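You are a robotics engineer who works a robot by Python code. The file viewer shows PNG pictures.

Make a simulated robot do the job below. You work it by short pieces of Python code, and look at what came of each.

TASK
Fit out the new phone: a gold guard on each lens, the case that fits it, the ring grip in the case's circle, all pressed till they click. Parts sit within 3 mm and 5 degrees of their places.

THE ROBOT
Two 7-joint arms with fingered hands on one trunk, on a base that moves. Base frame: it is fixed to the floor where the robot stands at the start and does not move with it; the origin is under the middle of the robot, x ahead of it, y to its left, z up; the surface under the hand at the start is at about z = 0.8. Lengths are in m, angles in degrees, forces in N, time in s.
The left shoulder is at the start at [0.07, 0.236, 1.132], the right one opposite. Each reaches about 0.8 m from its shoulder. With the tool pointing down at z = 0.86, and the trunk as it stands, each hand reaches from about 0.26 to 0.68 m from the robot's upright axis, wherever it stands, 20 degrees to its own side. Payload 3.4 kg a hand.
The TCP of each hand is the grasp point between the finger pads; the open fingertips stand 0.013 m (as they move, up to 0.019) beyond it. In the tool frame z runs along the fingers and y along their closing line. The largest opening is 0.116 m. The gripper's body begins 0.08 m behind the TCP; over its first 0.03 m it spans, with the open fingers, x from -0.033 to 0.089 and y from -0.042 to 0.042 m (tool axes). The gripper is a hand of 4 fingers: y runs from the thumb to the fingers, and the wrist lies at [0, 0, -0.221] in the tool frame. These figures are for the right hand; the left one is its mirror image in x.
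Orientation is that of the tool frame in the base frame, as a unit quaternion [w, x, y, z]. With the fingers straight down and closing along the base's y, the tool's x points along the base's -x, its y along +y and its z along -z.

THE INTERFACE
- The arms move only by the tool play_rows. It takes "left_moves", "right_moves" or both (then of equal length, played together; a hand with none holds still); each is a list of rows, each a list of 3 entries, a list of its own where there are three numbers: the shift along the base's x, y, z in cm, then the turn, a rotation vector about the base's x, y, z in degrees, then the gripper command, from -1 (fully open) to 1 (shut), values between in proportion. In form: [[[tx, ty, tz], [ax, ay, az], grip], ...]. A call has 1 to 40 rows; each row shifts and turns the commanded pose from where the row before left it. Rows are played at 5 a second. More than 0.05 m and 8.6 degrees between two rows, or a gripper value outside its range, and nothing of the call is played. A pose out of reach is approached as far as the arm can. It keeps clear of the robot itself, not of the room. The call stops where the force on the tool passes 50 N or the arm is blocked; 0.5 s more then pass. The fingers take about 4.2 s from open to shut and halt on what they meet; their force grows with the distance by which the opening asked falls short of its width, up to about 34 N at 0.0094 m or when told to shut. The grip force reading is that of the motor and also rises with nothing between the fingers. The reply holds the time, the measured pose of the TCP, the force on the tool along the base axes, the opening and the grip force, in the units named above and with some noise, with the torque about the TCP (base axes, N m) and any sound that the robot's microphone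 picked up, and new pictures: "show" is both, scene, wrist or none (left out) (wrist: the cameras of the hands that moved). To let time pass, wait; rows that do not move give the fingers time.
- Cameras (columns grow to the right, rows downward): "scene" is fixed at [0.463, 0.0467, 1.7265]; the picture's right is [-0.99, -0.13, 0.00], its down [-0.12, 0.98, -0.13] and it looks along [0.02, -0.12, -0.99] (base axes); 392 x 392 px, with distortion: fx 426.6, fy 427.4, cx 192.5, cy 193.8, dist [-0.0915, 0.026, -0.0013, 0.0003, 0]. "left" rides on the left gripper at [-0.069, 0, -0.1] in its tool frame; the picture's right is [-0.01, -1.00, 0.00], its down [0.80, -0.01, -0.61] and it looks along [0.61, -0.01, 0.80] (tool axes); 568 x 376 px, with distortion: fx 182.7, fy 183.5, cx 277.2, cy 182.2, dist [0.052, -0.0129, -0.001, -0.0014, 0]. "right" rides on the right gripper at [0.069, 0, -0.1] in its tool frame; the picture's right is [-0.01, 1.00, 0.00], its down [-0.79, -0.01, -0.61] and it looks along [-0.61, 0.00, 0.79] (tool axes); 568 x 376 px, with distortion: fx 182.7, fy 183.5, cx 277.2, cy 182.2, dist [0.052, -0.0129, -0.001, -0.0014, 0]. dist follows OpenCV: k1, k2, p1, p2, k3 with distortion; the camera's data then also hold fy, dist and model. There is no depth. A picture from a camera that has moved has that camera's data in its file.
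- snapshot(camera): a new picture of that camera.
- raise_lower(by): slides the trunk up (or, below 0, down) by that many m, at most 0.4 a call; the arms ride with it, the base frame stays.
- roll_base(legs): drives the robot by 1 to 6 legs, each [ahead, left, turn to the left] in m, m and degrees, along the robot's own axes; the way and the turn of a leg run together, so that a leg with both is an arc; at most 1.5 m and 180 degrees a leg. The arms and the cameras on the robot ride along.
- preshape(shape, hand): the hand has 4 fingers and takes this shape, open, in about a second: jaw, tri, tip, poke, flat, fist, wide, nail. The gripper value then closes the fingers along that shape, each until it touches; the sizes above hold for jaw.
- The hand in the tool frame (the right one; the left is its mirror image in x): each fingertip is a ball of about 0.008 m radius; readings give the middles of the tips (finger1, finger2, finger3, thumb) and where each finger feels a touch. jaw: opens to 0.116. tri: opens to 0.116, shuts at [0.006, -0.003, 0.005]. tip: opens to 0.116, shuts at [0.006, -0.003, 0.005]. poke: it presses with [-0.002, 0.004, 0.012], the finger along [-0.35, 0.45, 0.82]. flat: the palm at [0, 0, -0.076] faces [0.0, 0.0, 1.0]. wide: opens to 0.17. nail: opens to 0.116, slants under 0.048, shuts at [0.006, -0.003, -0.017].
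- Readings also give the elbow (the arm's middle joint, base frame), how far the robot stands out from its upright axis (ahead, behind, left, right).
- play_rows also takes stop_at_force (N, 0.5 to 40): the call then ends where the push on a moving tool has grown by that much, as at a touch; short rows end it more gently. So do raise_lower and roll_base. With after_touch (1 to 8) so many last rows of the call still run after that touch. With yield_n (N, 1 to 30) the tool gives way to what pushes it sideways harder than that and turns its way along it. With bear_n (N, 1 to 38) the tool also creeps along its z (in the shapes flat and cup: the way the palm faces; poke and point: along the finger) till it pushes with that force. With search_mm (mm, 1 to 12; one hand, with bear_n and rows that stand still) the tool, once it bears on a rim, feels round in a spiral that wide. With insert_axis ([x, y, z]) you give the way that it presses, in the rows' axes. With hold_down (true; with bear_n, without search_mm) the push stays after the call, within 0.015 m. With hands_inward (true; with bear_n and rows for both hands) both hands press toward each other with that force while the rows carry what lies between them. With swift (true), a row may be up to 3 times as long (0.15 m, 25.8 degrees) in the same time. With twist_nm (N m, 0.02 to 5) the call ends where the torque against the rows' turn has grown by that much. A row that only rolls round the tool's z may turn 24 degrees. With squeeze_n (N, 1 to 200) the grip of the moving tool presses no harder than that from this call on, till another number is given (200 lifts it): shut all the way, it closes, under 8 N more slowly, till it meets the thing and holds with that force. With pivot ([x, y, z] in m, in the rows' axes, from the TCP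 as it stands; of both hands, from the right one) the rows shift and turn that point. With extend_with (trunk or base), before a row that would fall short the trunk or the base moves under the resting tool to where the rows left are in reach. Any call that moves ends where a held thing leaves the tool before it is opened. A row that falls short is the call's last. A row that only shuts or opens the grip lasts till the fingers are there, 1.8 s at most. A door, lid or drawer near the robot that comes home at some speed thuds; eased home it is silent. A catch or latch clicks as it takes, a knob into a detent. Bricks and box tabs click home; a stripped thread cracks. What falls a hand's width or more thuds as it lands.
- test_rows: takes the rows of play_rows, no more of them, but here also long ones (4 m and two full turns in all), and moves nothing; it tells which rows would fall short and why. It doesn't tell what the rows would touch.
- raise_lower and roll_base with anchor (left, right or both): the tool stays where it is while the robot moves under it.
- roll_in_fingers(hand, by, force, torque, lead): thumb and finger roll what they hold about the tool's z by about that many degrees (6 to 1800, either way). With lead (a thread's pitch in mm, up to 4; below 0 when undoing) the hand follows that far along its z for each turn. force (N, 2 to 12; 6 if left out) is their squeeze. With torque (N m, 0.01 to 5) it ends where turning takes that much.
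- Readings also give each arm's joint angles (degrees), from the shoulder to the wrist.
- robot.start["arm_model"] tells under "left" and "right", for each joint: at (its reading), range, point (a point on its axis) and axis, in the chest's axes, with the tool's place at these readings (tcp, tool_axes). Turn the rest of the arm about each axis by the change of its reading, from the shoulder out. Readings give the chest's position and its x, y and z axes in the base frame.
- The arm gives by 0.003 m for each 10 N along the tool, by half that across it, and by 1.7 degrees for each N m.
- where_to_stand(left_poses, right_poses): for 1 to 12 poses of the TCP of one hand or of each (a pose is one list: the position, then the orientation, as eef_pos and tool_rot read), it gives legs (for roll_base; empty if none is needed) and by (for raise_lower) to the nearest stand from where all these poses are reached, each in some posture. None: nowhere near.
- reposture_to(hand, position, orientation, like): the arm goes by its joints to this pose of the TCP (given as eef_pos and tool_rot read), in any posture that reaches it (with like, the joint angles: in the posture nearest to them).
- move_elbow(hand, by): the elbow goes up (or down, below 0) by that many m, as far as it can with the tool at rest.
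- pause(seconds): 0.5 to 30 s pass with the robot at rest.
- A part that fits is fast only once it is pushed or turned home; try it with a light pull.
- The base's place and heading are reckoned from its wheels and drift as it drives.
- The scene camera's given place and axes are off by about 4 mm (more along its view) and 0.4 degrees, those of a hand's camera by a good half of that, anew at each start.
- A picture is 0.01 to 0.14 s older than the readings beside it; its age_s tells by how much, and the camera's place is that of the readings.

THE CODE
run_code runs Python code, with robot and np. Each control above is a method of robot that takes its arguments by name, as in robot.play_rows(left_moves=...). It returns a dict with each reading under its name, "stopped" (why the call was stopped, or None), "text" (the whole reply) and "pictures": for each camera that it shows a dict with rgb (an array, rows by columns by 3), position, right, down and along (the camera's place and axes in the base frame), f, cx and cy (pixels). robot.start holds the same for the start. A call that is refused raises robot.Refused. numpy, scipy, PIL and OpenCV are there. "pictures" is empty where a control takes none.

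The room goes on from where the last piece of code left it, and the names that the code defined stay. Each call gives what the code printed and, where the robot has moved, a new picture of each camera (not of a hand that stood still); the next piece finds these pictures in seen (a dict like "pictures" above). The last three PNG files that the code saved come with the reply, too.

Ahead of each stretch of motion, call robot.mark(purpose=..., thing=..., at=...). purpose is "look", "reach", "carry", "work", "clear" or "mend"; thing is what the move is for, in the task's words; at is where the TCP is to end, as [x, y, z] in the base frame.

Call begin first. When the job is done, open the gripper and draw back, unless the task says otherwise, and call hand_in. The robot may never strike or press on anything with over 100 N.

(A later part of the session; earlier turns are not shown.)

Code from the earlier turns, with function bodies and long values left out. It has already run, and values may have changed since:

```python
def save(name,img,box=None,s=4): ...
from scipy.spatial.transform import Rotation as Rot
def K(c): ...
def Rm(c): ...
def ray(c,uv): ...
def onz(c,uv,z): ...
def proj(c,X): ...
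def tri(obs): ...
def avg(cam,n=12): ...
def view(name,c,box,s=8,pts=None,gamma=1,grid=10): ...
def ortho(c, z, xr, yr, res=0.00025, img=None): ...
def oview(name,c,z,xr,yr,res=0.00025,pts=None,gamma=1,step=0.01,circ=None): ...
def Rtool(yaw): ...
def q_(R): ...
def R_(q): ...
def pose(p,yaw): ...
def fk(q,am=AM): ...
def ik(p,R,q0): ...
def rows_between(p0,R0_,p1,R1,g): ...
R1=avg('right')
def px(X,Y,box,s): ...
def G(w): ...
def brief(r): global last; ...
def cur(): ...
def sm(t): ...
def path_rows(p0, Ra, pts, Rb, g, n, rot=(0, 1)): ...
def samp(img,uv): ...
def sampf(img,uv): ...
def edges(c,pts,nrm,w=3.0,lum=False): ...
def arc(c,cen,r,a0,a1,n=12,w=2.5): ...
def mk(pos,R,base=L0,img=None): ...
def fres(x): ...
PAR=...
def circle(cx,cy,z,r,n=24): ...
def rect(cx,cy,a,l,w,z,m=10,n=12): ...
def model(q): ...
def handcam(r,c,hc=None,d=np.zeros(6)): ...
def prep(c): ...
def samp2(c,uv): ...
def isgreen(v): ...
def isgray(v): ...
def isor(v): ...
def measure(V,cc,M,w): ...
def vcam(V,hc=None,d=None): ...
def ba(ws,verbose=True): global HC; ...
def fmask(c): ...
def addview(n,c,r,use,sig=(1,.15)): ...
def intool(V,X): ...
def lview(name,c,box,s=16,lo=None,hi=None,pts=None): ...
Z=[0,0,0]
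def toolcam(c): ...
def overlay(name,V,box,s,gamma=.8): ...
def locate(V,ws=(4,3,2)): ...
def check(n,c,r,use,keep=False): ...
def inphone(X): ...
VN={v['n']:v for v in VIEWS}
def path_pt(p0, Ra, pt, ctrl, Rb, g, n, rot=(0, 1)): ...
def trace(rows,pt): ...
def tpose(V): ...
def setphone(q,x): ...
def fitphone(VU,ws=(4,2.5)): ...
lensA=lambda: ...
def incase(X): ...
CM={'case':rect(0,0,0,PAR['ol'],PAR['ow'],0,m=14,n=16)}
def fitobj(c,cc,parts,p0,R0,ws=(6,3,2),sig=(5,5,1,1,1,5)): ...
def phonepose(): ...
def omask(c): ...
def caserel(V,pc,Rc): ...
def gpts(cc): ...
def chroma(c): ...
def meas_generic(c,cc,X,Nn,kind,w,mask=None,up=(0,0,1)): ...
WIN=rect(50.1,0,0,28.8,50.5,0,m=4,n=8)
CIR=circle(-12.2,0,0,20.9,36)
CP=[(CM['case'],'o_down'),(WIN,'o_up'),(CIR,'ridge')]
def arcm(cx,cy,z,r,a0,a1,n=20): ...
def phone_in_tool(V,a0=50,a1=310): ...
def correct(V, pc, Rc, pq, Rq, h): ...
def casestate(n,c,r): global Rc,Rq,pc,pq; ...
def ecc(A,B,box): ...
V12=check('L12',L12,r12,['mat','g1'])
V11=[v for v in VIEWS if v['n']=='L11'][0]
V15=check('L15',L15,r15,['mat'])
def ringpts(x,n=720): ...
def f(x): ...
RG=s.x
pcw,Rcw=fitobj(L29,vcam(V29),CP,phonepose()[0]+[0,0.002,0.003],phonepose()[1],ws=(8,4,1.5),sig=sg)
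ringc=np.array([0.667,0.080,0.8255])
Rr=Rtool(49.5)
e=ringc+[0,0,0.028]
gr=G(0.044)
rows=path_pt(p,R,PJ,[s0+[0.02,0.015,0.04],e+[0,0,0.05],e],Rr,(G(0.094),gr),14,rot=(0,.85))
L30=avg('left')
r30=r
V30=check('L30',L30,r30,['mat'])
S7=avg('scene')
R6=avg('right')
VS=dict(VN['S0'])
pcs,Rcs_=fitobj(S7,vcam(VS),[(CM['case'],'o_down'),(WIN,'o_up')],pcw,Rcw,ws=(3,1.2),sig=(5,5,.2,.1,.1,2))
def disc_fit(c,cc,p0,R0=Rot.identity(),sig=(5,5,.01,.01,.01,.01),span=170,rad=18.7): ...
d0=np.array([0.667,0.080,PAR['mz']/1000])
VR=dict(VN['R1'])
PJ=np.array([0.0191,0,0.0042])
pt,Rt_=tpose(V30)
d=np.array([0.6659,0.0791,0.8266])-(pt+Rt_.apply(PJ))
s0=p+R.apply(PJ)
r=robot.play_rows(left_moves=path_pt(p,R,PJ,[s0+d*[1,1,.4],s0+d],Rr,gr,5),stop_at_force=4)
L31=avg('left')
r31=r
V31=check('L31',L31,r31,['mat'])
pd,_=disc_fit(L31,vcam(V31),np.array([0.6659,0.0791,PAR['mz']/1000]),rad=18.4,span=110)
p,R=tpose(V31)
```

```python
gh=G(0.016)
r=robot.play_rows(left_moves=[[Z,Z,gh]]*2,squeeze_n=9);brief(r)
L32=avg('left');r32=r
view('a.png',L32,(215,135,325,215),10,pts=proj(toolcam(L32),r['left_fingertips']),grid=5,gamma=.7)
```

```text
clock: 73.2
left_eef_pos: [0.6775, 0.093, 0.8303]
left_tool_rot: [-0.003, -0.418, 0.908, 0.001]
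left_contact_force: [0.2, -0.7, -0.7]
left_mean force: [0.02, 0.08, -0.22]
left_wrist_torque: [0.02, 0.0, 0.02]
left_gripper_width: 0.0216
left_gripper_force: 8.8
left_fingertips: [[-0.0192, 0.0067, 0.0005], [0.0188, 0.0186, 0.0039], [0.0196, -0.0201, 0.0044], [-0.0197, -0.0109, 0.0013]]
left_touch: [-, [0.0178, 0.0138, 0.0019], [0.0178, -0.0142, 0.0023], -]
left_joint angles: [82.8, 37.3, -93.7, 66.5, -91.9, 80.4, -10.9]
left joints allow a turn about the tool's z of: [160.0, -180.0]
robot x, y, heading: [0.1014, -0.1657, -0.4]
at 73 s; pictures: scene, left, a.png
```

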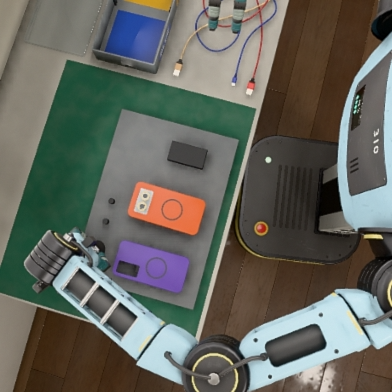

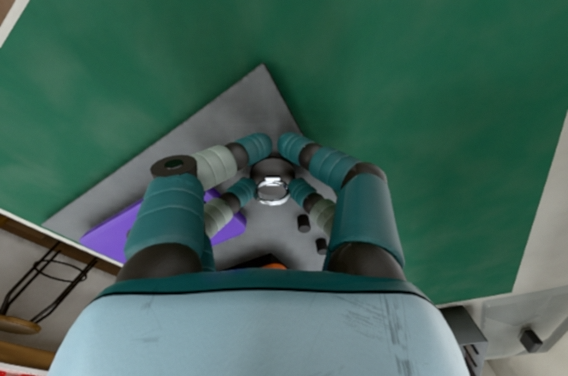

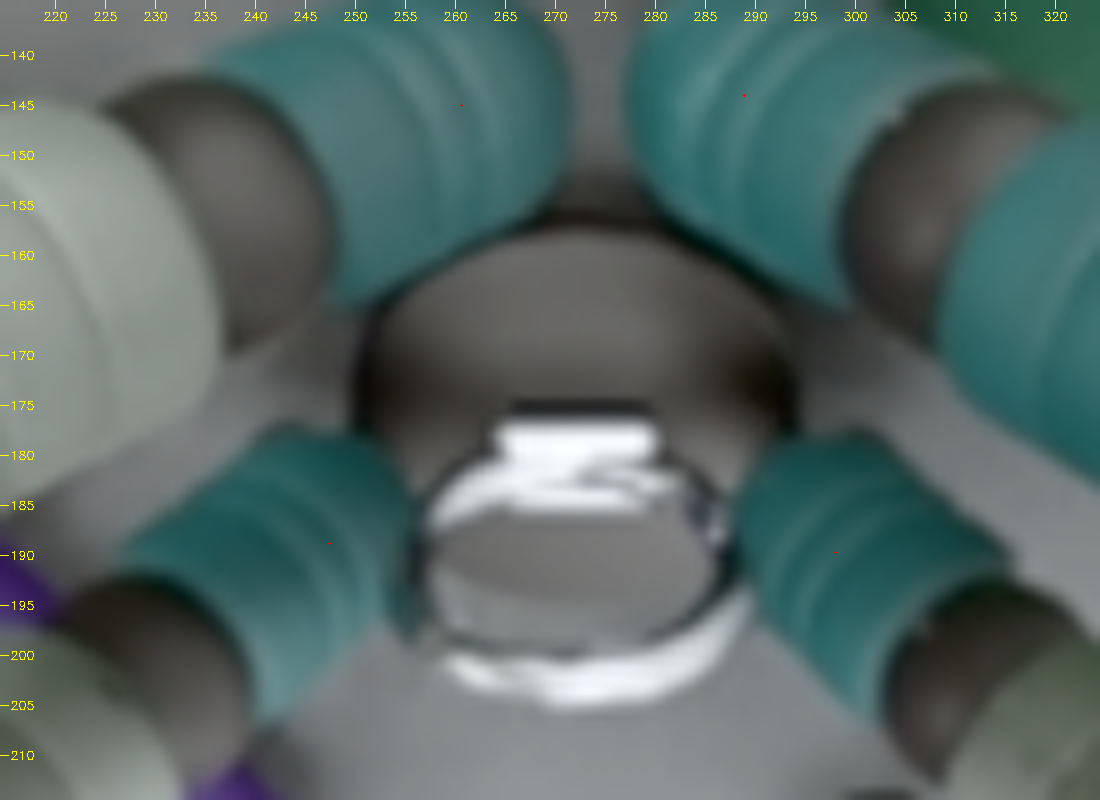

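```python
pcw=np.array([0.5269,-0.0241,0.8394]);Rcw=Rot.from_euler('z',-9.35,degrees=True)
cen=pcw+Rcw.apply([-0.0122,0,0])
DH=np.array([0.019,0.0005,0.023])
Rd=Rtool(80.65)
robot.mark(purpose="carry",thing="ring grip",at=(cen-Rd.apply(DH)).tolist())
p,R=cur();s0=p+R.apply(DH);e=cen+[0,0,0.014]
rows=path_pt(p,R,DH,[s0+[0,0,0.085],e+[0.01,0.01,0.04],e],Rd,gh,16,rot=(.15,.9))
trace(rows,[DH])
print(robot.test_rows(left_moves=rows)['text'])
r=robot.play_rows(left_moves=rows);brief(r)
L33=avg('left');r33=r
V33=check('L33',L33,r33,['mat','vc'])
cc=vcam(V33)
view('a.png',L33,(215,130,325,215),10,pts=proj(cc,pcw+Rcw.apply(CIR[0])),grid=5,gamma=.7)
view('b.png',L33,(0,0,568,376),2,pts=np.concatenate([proj(cc,pcw+Rcw.apply(P_[0][0])) for P_ in CP]),grid=50)
R7=avg('right');view('c.png',R7,(420,80,520,170),10)
```

```text
[[118.7, 126.0, -21.9]]
[[117.4, 124.8, -12.4]]
[[114.0, 121.7, -1.3]]
[[107.9, 116.1, 10.2]]
[[98.8, 107.7, 21.0]]
[[86.7, 96.6, 30.2]]
[[72.2, 83.3, 37.1]]
[[56.4, 68.6, 41.4]]
[[40.4, 53.7, 43.1]]
[[25.5, 39.7, 42.3]]
[[12.6, 27.4, 39.5]]
[[2.4, 17.6, 35.2]]
[[-4.8, 10.5, 30.1]]
[[-9.2, 6.0, 25.1]]
[[-11.5, 3.4, 20.6]]
[[-12.4, 2.3, 17.5]]
every row is in reach
left fingertips at the last pose, as now bent (base frame): [[0.515, 0.015, 0.876], [0.497, -0.021, 0.872], [0.536, -0.027, 0.872], [0.533, 0.012, 0.875]]
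clock: 76.9
left_eef_pos: [0.5191, -0.005, 0.8756]
left_tool_rot: [0.002, -0.649, 0.761, -0.002]
left_contact_force: [-0.4, 0.0, -0.1]
left_wrist_torque: [0.02, -0.02, -0.01]
left_gripper_width: 0.0216
left_gripper_force: 8.8
left_fingertips: [[-0.0192, 0.0067, 0.0005], [0.0188, 0.0186, 0.0039], [0.0196, -0.0201, 0.0044], [-0.0197, -0.0109, 0.0013]]
left_touch: [-, [0.018, 0.0141, 0.0017], [0.0171, -0.0134, 0.0019], -]
left_joint angles: [87.7, 49.3, -94.5, 115.9, -94.5, 84.9, 57.9]
left joints allow a turn about the tool's z of: [230.0, -110.0]
robot x, y, heading: [0.1014, -0.1657, -0.4]
L33 [-0.38  0.02  0.5   0.06 -0.03  0.05] {'mat': (30, 0.01)}
at 77 s; pictures: scene, left, a.png, b.png, c.png
```

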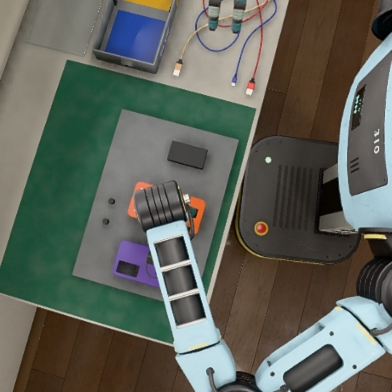

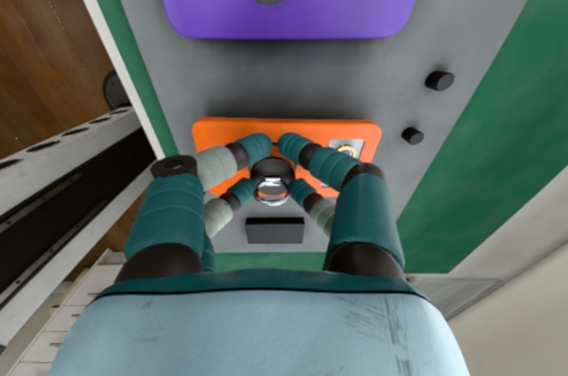

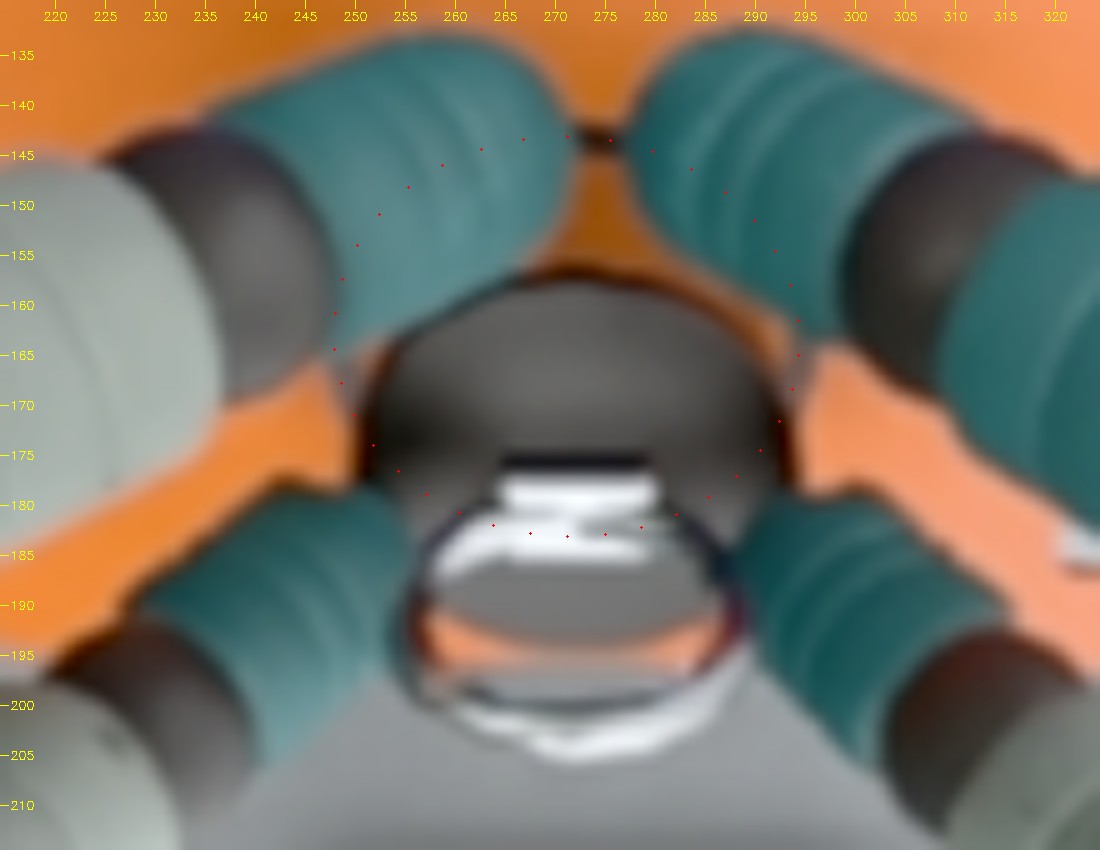

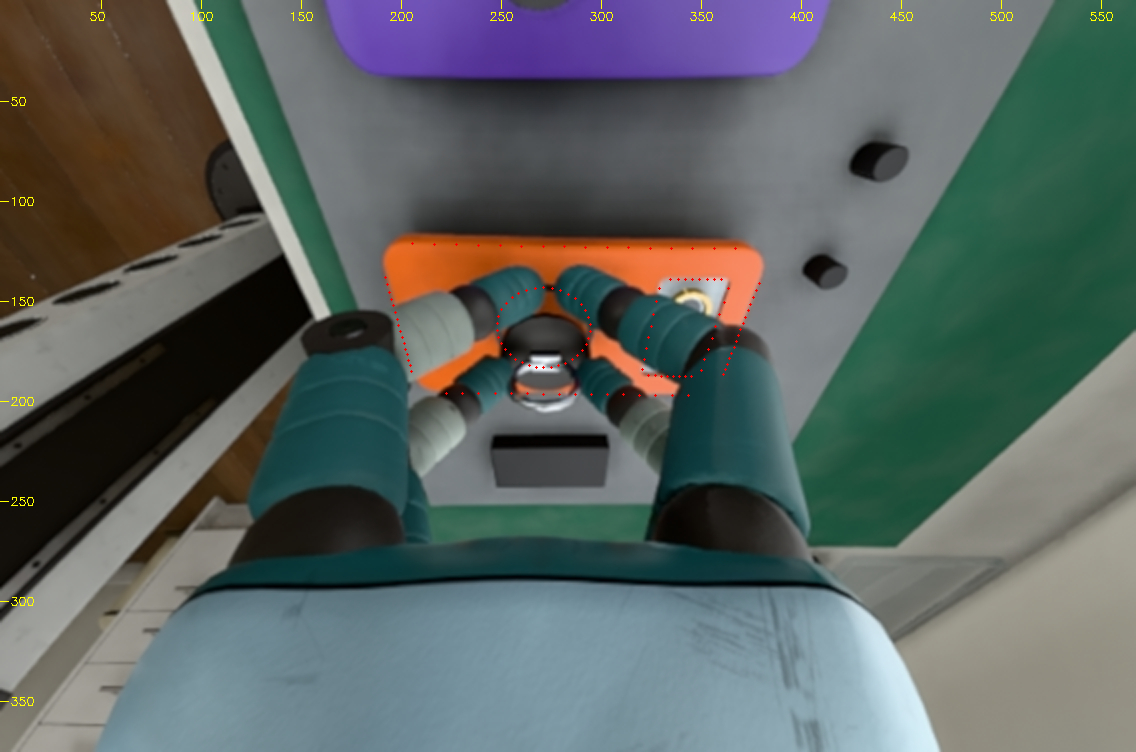

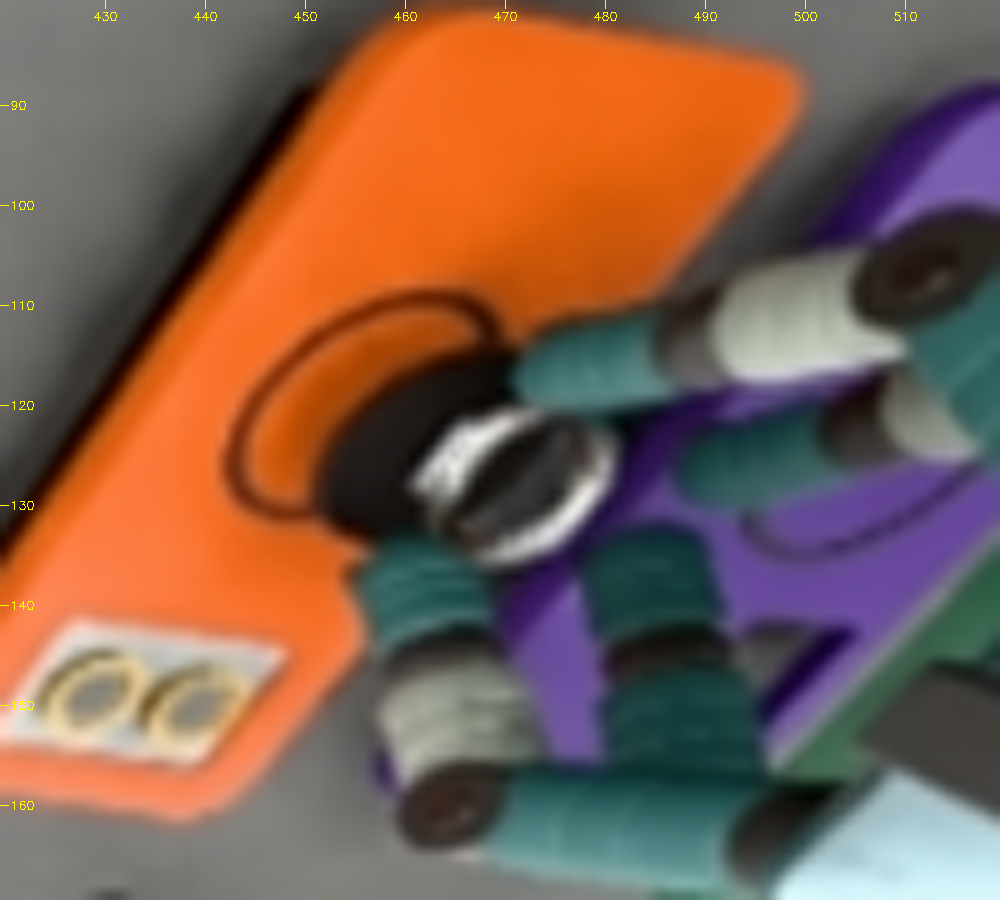

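```python
tc=toolcam(L33)
DH=np.array([0.0192,onz(tc,(272.2,175),0.0195)[1],0.0217]);print(DH,intool(V33,cen))
VR=dict(VN['R1']);VR['c']=dict(R7,position=R1['position'],right=R1['right'],down=R1['down'],along=R1['along']);VR['d']=VR['d'].copy();VR['use']=['mat','vc'];locate(VR)
p,R=tpose(V33);dw=(p+R.apply(DH))*1000;print(dw,cen)
def gripm(dw,yaw): return np.r_[circle(dw[0],dw[1],dw[2],18.7,32)[0],circle(dw[0],dw[1],dw[2]+2.5,18.7,32)[0],ringpts([dw[0],dw[1],dw[2]+20,12.1,yaw,0],32)]
view('a.png',R7,(435,100,495,145),18,pts=proj(vcam(VR),np.r_[gripm(dw,-9.35),pcw+Rcw.apply(CIR[0])]),gamma=.6)
view('b.png',L33,(235,135,310,212),13,pts=proj(vcam(V33),np.r_[gripm(dw,-9.35),pcw+Rcw.apply(CIR[0])]),gamma=.7)
a,b=fitobj(L33,vcam(V33),[(CM['case'],'o_down')],pcw,Rcw,ws=(1.5,),sig=(2,2,1,.1,.1,.3))
```

```text
[1.9200000e-02 7.8503599e-05 2.1700000e-02] [0.01759097 0.00134621 0.03666836]
R1 [-2.47  0.9   4.78  0.07 -0.14  0.  ] {'mat': (52, 0.08), 'vc': (14, 0.19)}
[515.76841832 -23.91459731 854.37325328] [ 0.51486209 -0.02211793  0.8394    ]
fit [ 0.4  -0.03 -0.76 -0.01 -0.   -0.08] [(31, 0.07, -0.01)]
at 77 s; pictures: a.png, b.png
```

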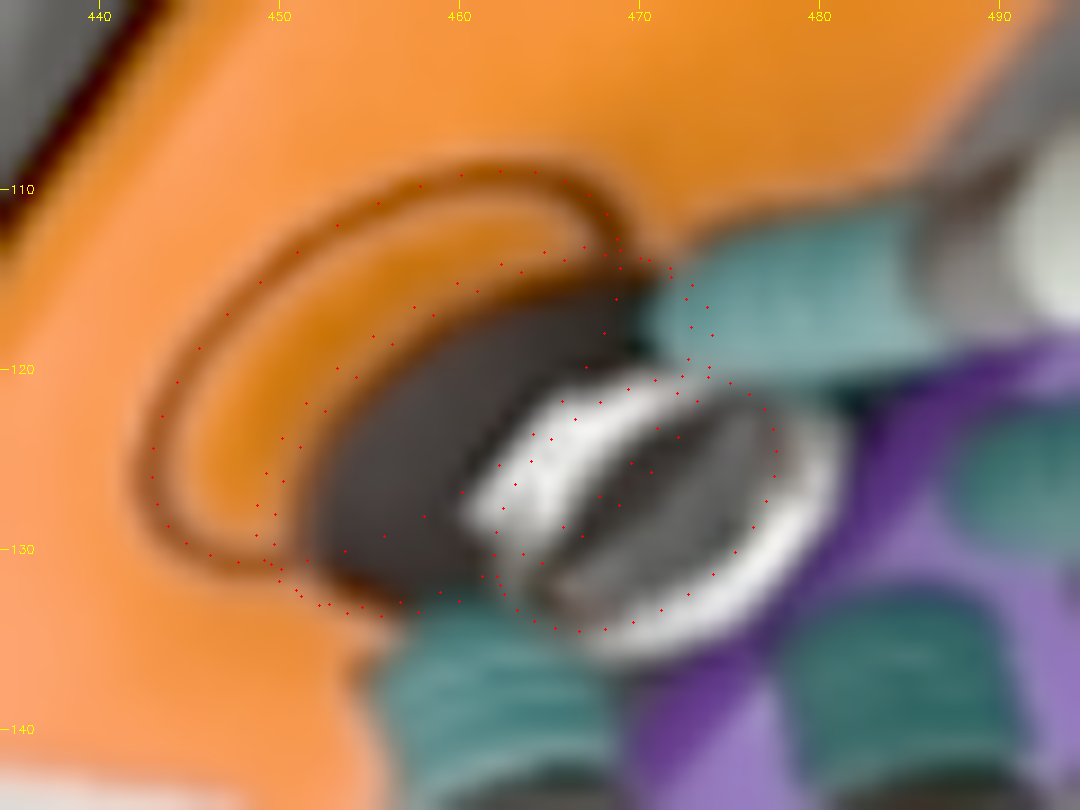

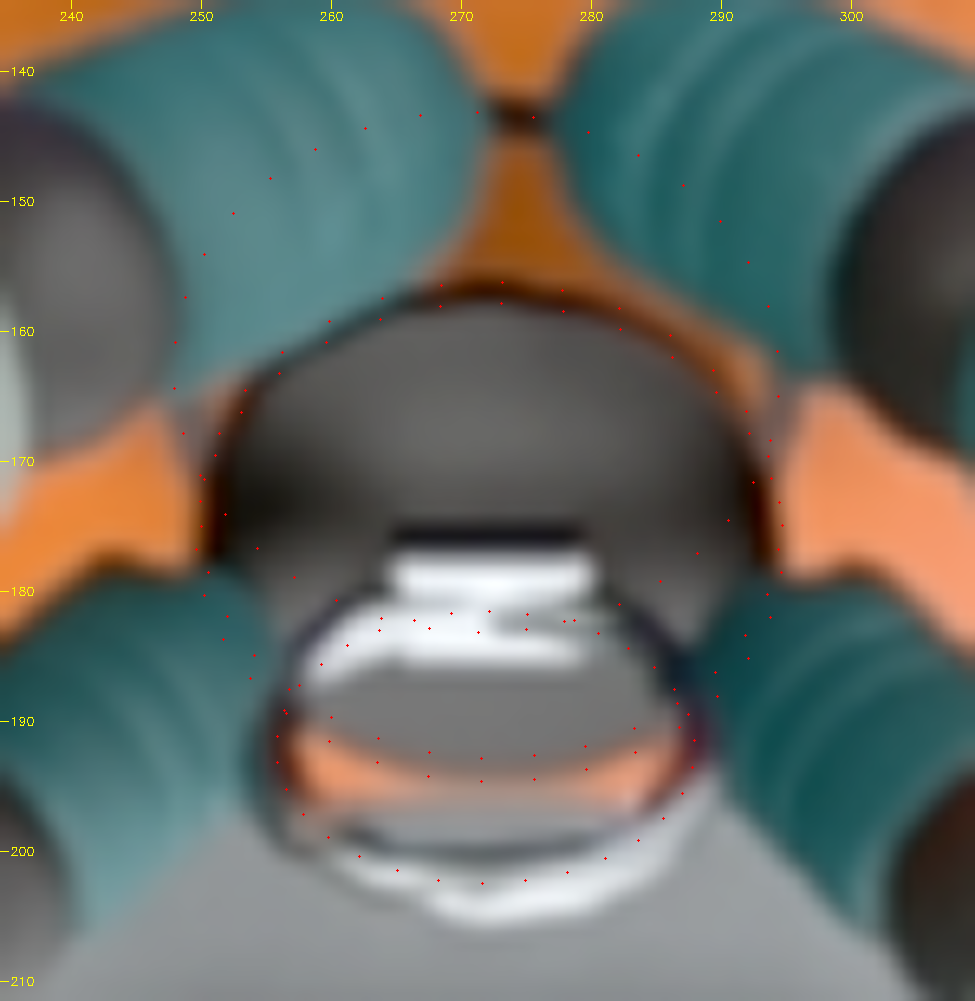

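```python
p,R=cur();d=np.array([-0.0005,0.0009,-0.013])
r=robot.play_rows(left_moves=path_rows(p,R,[p+d],R,gh,4),stop_at_force=3);brief(r)
L34=avg('left');r34=r
V34=check('L34',L34,r34,['mat','vc']);R8=avg('right')
def ringcheck(V,Rimg):
    print(intool(V,cen),DH)
    p,R=tpose(V);dw=(p+R.apply(DH))*1000;print(dw,cen)
    view('a.png',Rimg,(435,100,495,145),18,pts=proj(vcam(VR),np.r_[gripm(dw,-9.35),pcw+Rcw.apply(CIR[0])]),gamma=.6)
    view('b.png',V['c'],(235,135,310,215),13,pts=proj(vcam(V),pcw+Rcw.apply(CIR[0])),gamma=.6)
ringcheck(V34,R8)
```

```text
clock: 78.5
left_eef_pos: [0.519, -0.0044, 0.8629]
left_tool_rot: [0.002, -0.649, 0.761, -0.002]
left_contact_force: [-0.1, -0.1, -0.4]
left_wrist_torque: [0.0, 0.03, 0.01]
left_gripper_width: 0.0216
left_gripper_force: 9.2
left_fingertips: [[-0.0192, 0.0067, 0.0005], [0.0188, 0.0186, 0.0039], [0.0196, -0.0201, 0.0044], [-0.0197, -0.0109, 0.0013]]
left_touch: [-, [0.0177, 0.0143, 0.0023], [0.0187, -0.0141, 0.0026], -]
left_joint angles: [86.3, 49.2, -95.3, 115.4, -96.1, 83.5, 57.7]
left joints allow a turn about the tool's z of: [230.0, -110.0]
robot x, y, heading: [0.1014, -0.1657, -0.4]
L34 [ 0.11  0.71  0.18  0.04 -0.    0.04] {'mat': (28, 0.06)}
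[0.01889231 0.00143406 0.02365354] [1.9200000e-02 7.8503599e-05 2.1700000e-02]
[516.14131885 -22.63536228 841.36069929] [ 0.51486209 -0.02211793  0.8394    ]
at 78 s; pictures: scene, left, a.png, b.png
```

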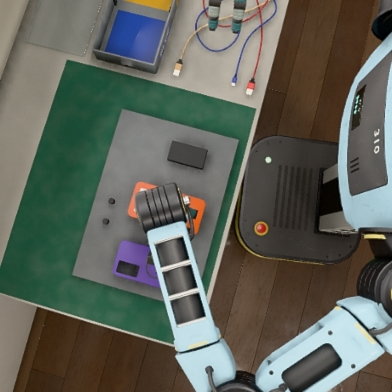

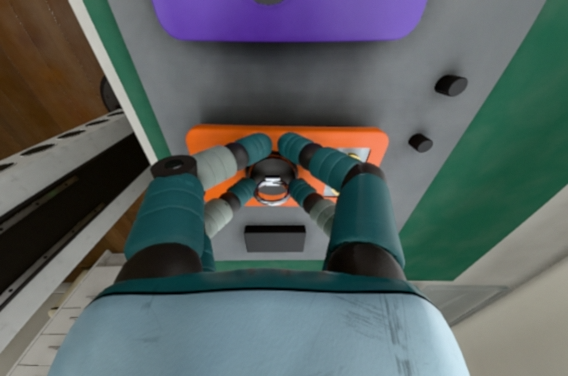

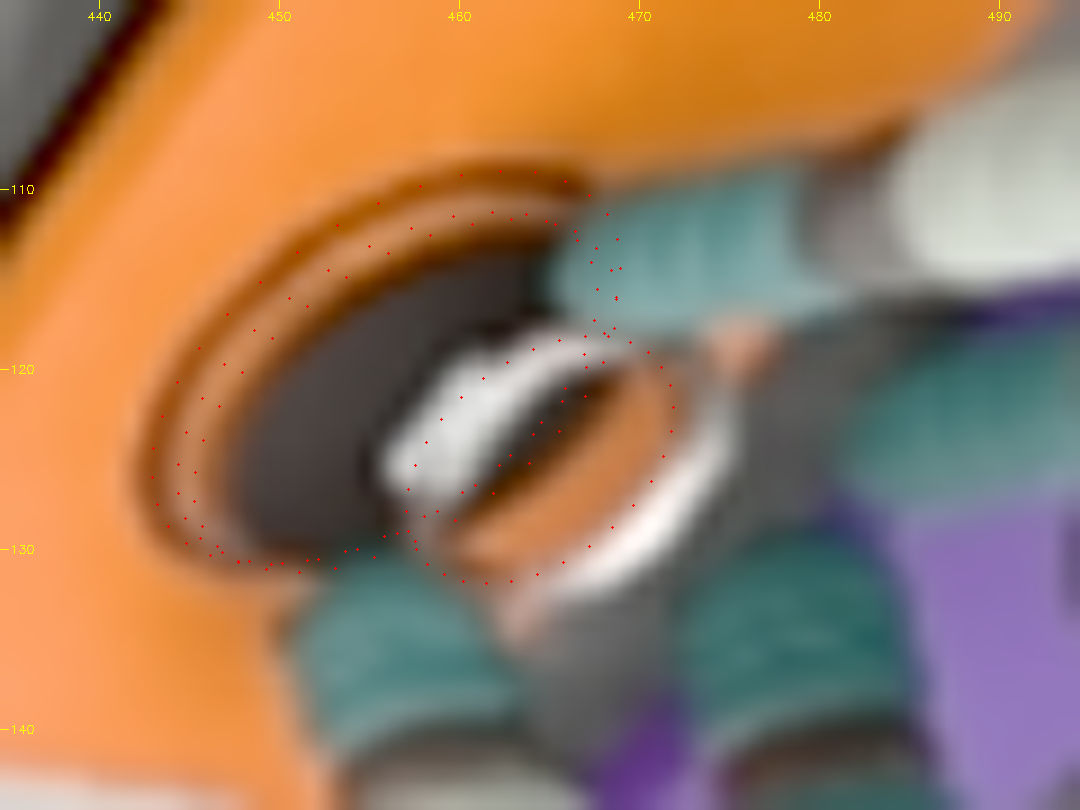

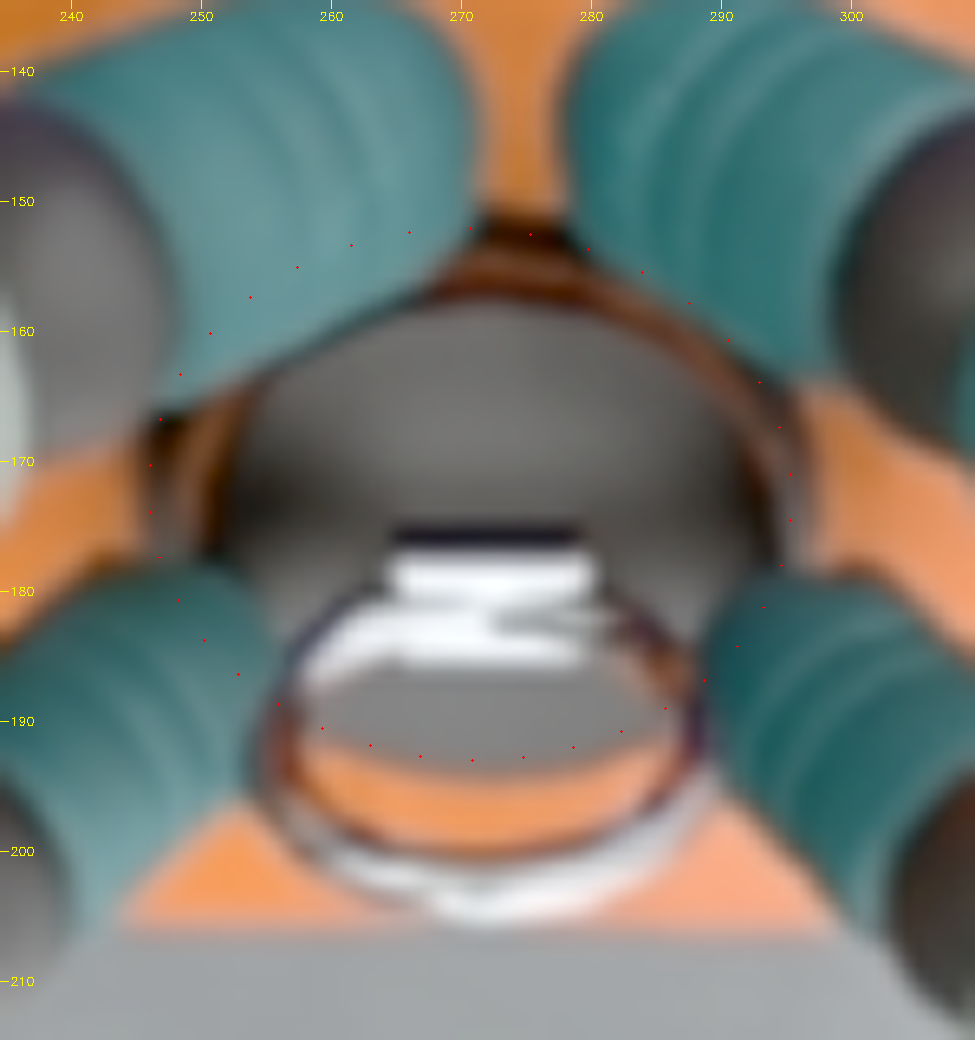

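```python
robot.mark(purpose="work",thing="ring grip",at=[0.5184,-0.0044,0.859])
r=robot.play_rows(left_moves=[[[-0.07,0.0,-0.03],Z,gh]]+[[Z,Z,gh]]*6,bear_n=5,insert_axis=[0,0,-1]);brief(r)
L35=avg('left');r35=r
V35=check('L35',L35,r35,['mat','vc']);R9=avg('right');ringcheck(V35,R9)
```

```text
clock: 80.4
left_eef_pos: [0.5173, -0.0047, 0.8557]
left_tool_rot: [0.001, -0.648, 0.761, -0.003]
left_contact_force: [0.7, 1.2, 6.7]
left_mean force: [0.28, 0.35, 2.31]
left_wrist_torque: [-0.09, 0.03, -0.01]
left_gripper_width: 0.016
left_gripper_force: 0.0
left_fingertips: [[-0.0189, 0.0154, 0.0048], [0.0188, 0.0177, 0.0053], [0.019, -0.0176, 0.0068], [-0.0188, -0.016, 0.0047]]
left_touch: [-, [0.0191, 0.0144, 0.0075], [0.0183, -0.015, 0.0078], -]
left_joint angles: [85.4, 49.1, -95.8, 115.2, -97.1, 82.6, 57.7]
left joints allow a turn about the tool's z of: [230.0, -110.0]
robot x, y, heading: [0.1014, -0.1657, -0.4]
heard: snap
L35 [ 1.19  0.33 -0.23  0.05 -0.03  0.07] {'mat': (25, 0.03)}
[0.01807336 0.00087769 0.01609481] [1.9200000e-02 7.8503599e-05 2.1700000e-02]
[515.50625162 -23.36992456 833.8014489 ] [ 0.51486209 -0.02211793  0.8394    ]
at 80 s; pictures: scene, left, a.png, b.png
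```

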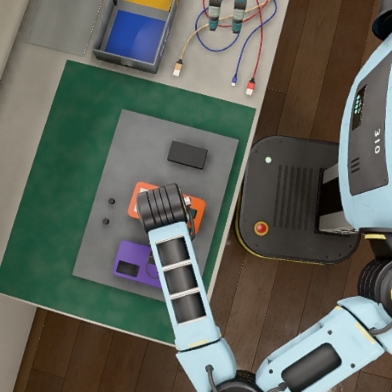

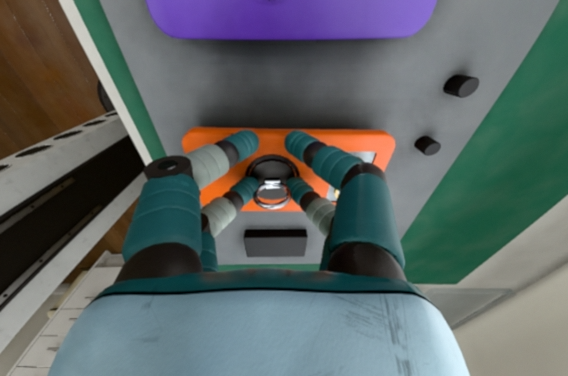

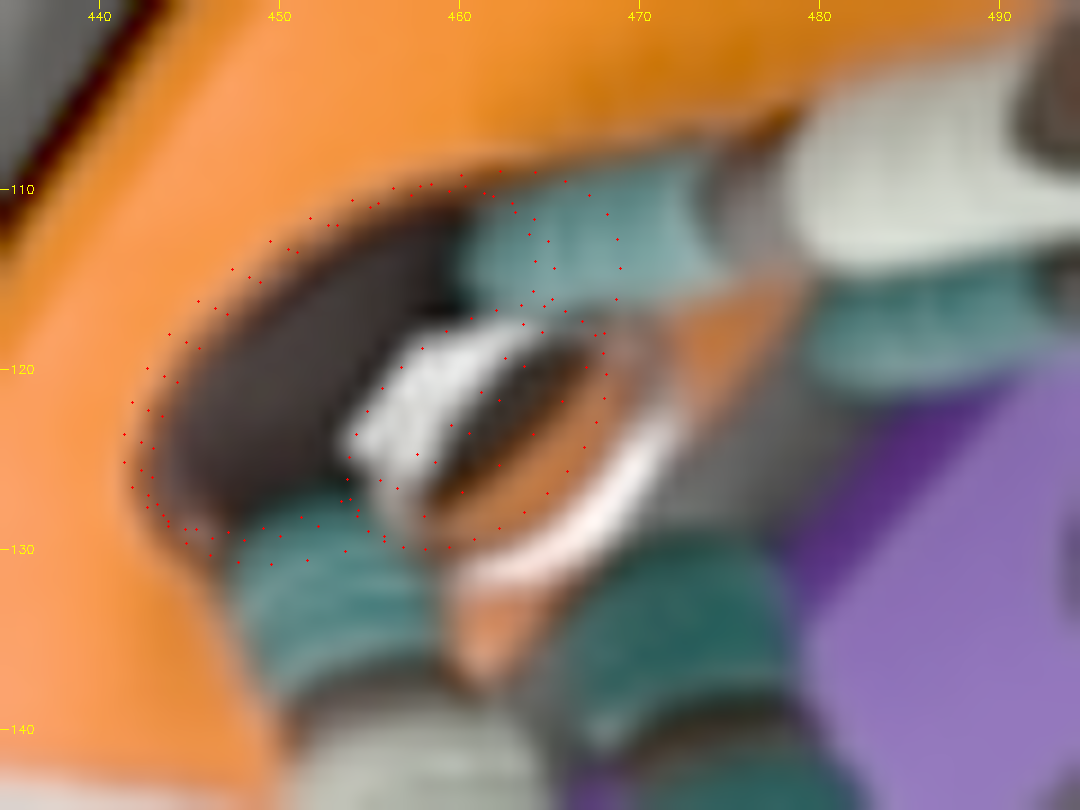

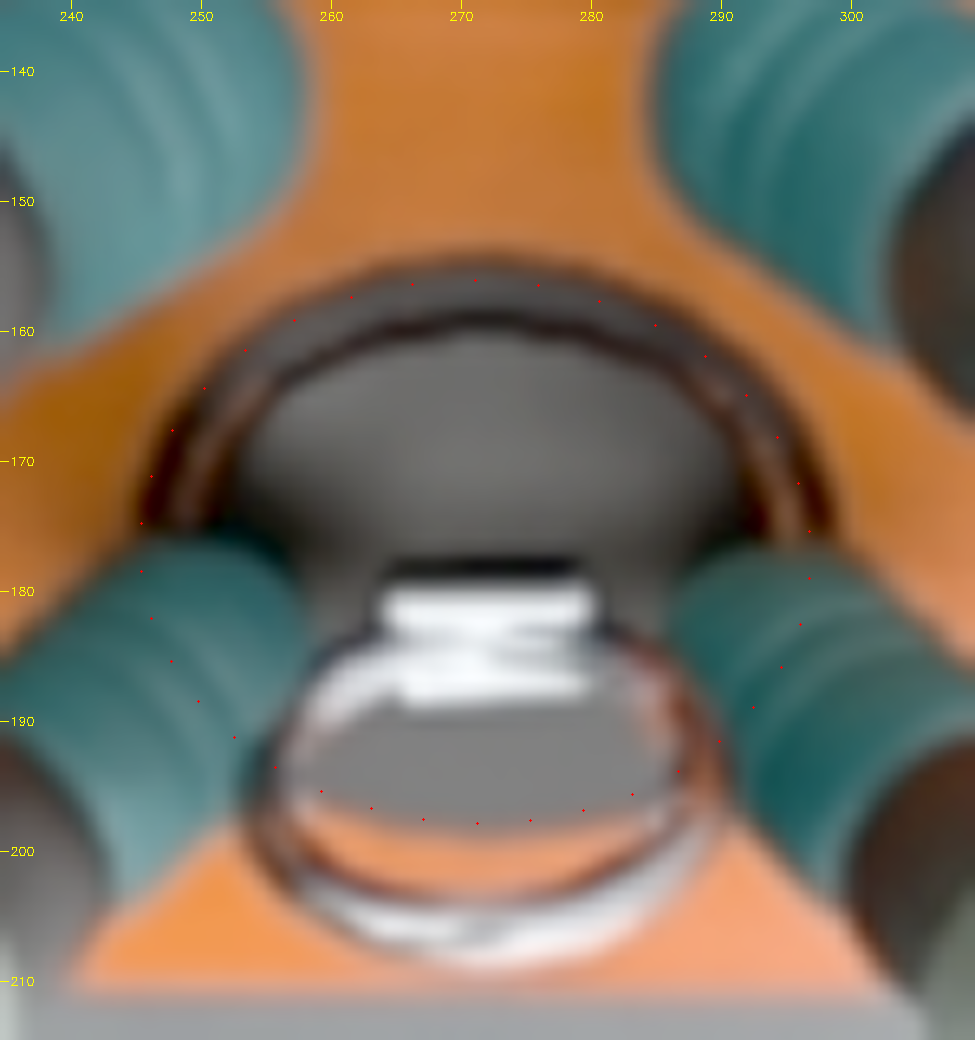

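```python
r=robot.play_rows(left_moves=[[Z,Z,gh]]*4,bear_n=10,insert_axis=[0,0,-1]);brief(r)
L36=avg('left');r36=r
r=robot.play_rows(left_moves=[[[0,0,0.3],Z,gh],[[0,0,0.25],Z,gh],[[0,0,0.2],Z,gh]]+[[Z,Z,gh]]*3);brief(r)
L37=avg('left');r37=r
V37=check('L37',L37,r37,['mat','vc']);R10=avg('right');ringcheck(V37,R10)
```

```text
clock: 81.9
left_eef_pos: [0.5172, -0.0046, 0.8552]
left_tool_rot: [0.001, -0.649, 0.761, -0.004]
left_contact_force: [-0.6, -0.3, 11.7]
left_mean force: [0.53, 0.09, 9.31]
left_wrist_torque: [-0.17, 0.14, -0.03]
left_gripper_width: 0.0166
left_gripper_force: 0.0
left_fingertips: [[-0.0189, 0.0154, 0.0048], [0.019, 0.0171, 0.0054], [0.0192, -0.0175, 0.0055], [-0.0188, -0.016, 0.0047]]
left_touch: [-, [0.0186, 0.0161, 0.0103], [0.0187, -0.0167, 0.0082], -]
left_joint angles: [85.3, 49.2, -95.7, 115.1, -97.0, 82.4, 57.4]
left joints allow a turn about the tool's z of: [230.0, -110.0]
robot x, y, heading: [0.1014, -0.1657, -0.4]
clock: 83.7
left_eef_pos: [0.5182, -0.0054, 0.8591]
left_tool_rot: [0.0, -0.648, 0.762, -0.003]
left_contact_force: [-0.3, -0.8, -3.1]
left_mean force: [-0.27, 0.05, -2.35]
left_wrist_torque: [0.02, 0.01, -0.03]
left_gripper_width: 0.0166
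left_gripper_force: 0.1
left_fingertips: [[-0.0189, 0.0154, 0.0048], [0.0189, 0.0186, 0.005], [0.0192, -0.0175, 0.0055], [-0.0188, -0.016, 0.0047]]
left_touch: [-, [0.0187, 0.0149, 0.0072], [0.0166, -0.0147, 0.0067], -]
left_joint angles: [85.6, 49.2, -95.4, 115.4, -96.6, 83.0, 57.6]
left joints allow a turn about the tool's z of: [230.0, -110.0]
robot x, y, heading: [0.1014, -0.1657, -0.4]
L37 [-0.13  0.54 -0.92 -0.   -0.1   0.08] {'mat': (28, 0.02)}
[0.01748022 0.00053157 0.01884337] [1.9200000e-02 7.8503599e-05 2.1700000e-02]
[515.0513389  -23.90110988 836.55259324] [ 0.51486209 -0.02211793  0.8394    ]
at 84 s; pictures: scene, a.png, b.png
```

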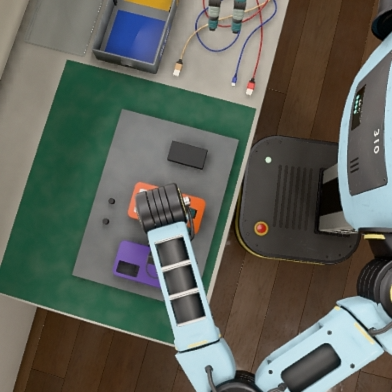

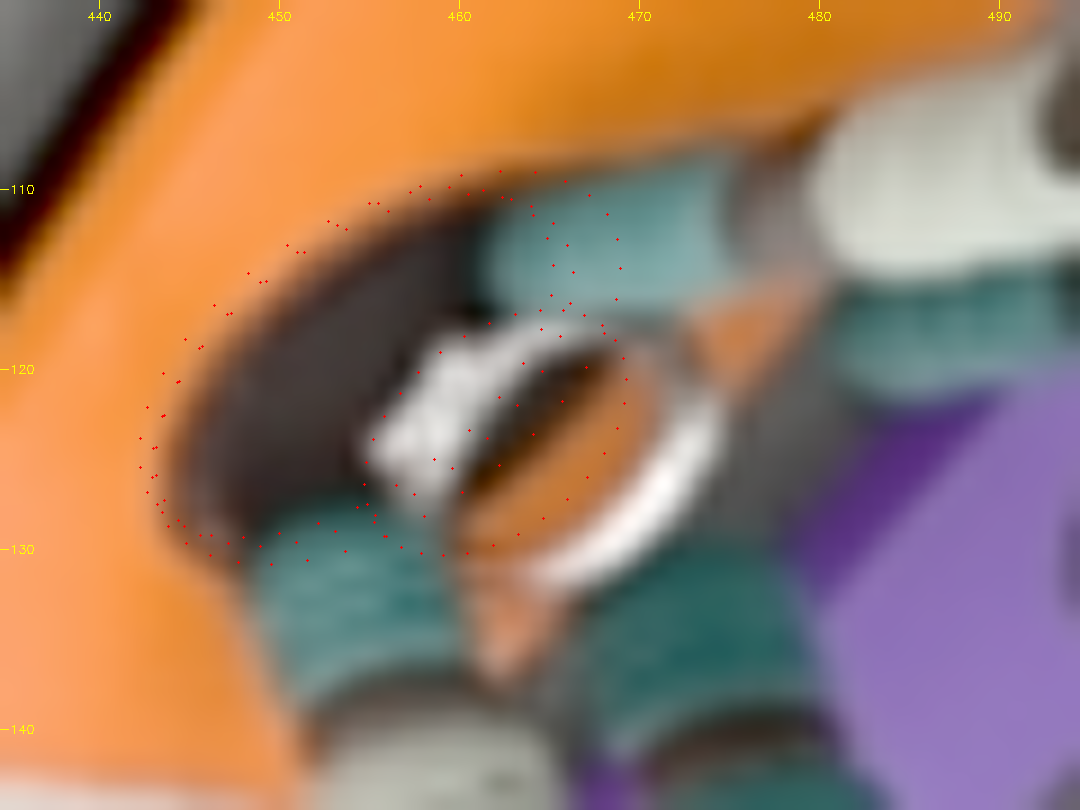

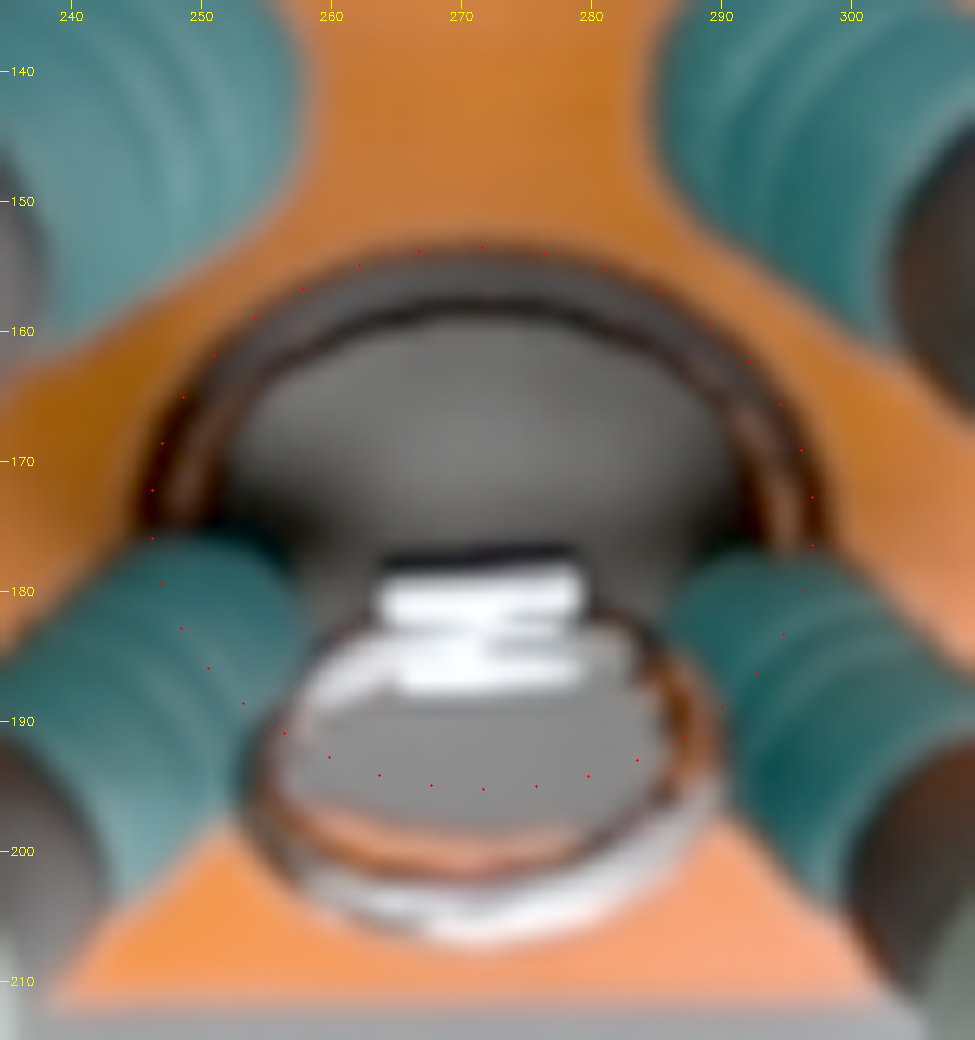

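```python
r=robot.play_rows(left_moves=[[[0,0,-0.2],Z,gh],[[0,0,-0.2],Z,gh]]);brief(r)
robot.mark(purpose="clear",thing="ring grip",at=[0.518,-0.005,0.895])
r=robot.play_rows(left_moves=[[Z,Z,G(0.05)],[[0,0,1.0],Z,G(0.055)],[[0,0,1.5],Z,G(0.06)],[[0,0,1.5],Z,G(0.065)]]);brief(r)
L38=avg('left');r38=r
V38=check('L38',L38,r38,['mat','vc']);R11=avg('right')
view('a.png',L38,(180,95,390,200),5)
view('b.png',R11,(400,70,520,175),9)
```

```text
clock: 85.0
left_eef_pos: [0.5192, -0.0038, 0.8556]
left_tool_rot: [0.0, -0.647, 0.762, -0.002]
left_contact_force: [0.3, -1.2, 0.9]
left_wrist_torque: [-0.03, -0.05, -0.02]
left_gripper_width: 0.0169
left_gripper_force: 0.1
left_fingertips: [[-0.0189, 0.0154, 0.0048], [0.0189, 0.0186, 0.005], [0.0194, -0.0176, 0.0059], [-0.0188, -0.016, 0.0047]]
left_touch: [-, [0.0192, 0.0156, 0.0097], [0.017, -0.0161, 0.0089], -]
left_joint angles: [85.3, 49.0, -95.6, 115.1, -97.0, 82.8, 57.6]
left joints allow a turn about the tool's z of: [230.0, -110.0]
robot x, y, heading: [0.1014, -0.1657, -0.4]
clock: 87.0
left_eef_pos: [0.5173, -0.005, 0.8946]
left_tool_rot: [0.003, -0.647, 0.763, 0.0]
left_contact_force: [0.7, -0.6, 0.2]
left_wrist_torque: [-0.03, -0.01, 0.01]
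left_gripper_width: 0.064
left_gripper_force: 0.1
left_fingertips: [[-0.0196, 0.0401, 0.0052], [0.0185, 0.0404, 0.0036], [0.0197, -0.0402, 0.0042], [-0.0184, -0.0398, 0.0052]]
left_joint angles: [88.7, 49.6, -92.4, 116.4, -92.6, 87.3, 57.8]
left joints allow a turn about the tool's z of: [230.0, -110.0]
robot x, y, heading: [0.1014, -0.1657, -0.4]
L38 [ 0.34  0.28 -1.84  0.05  0.04  0.16] {'mat': (32, 0.09)}
at 87 s; pictures: scene, left, a.png, b.png
```

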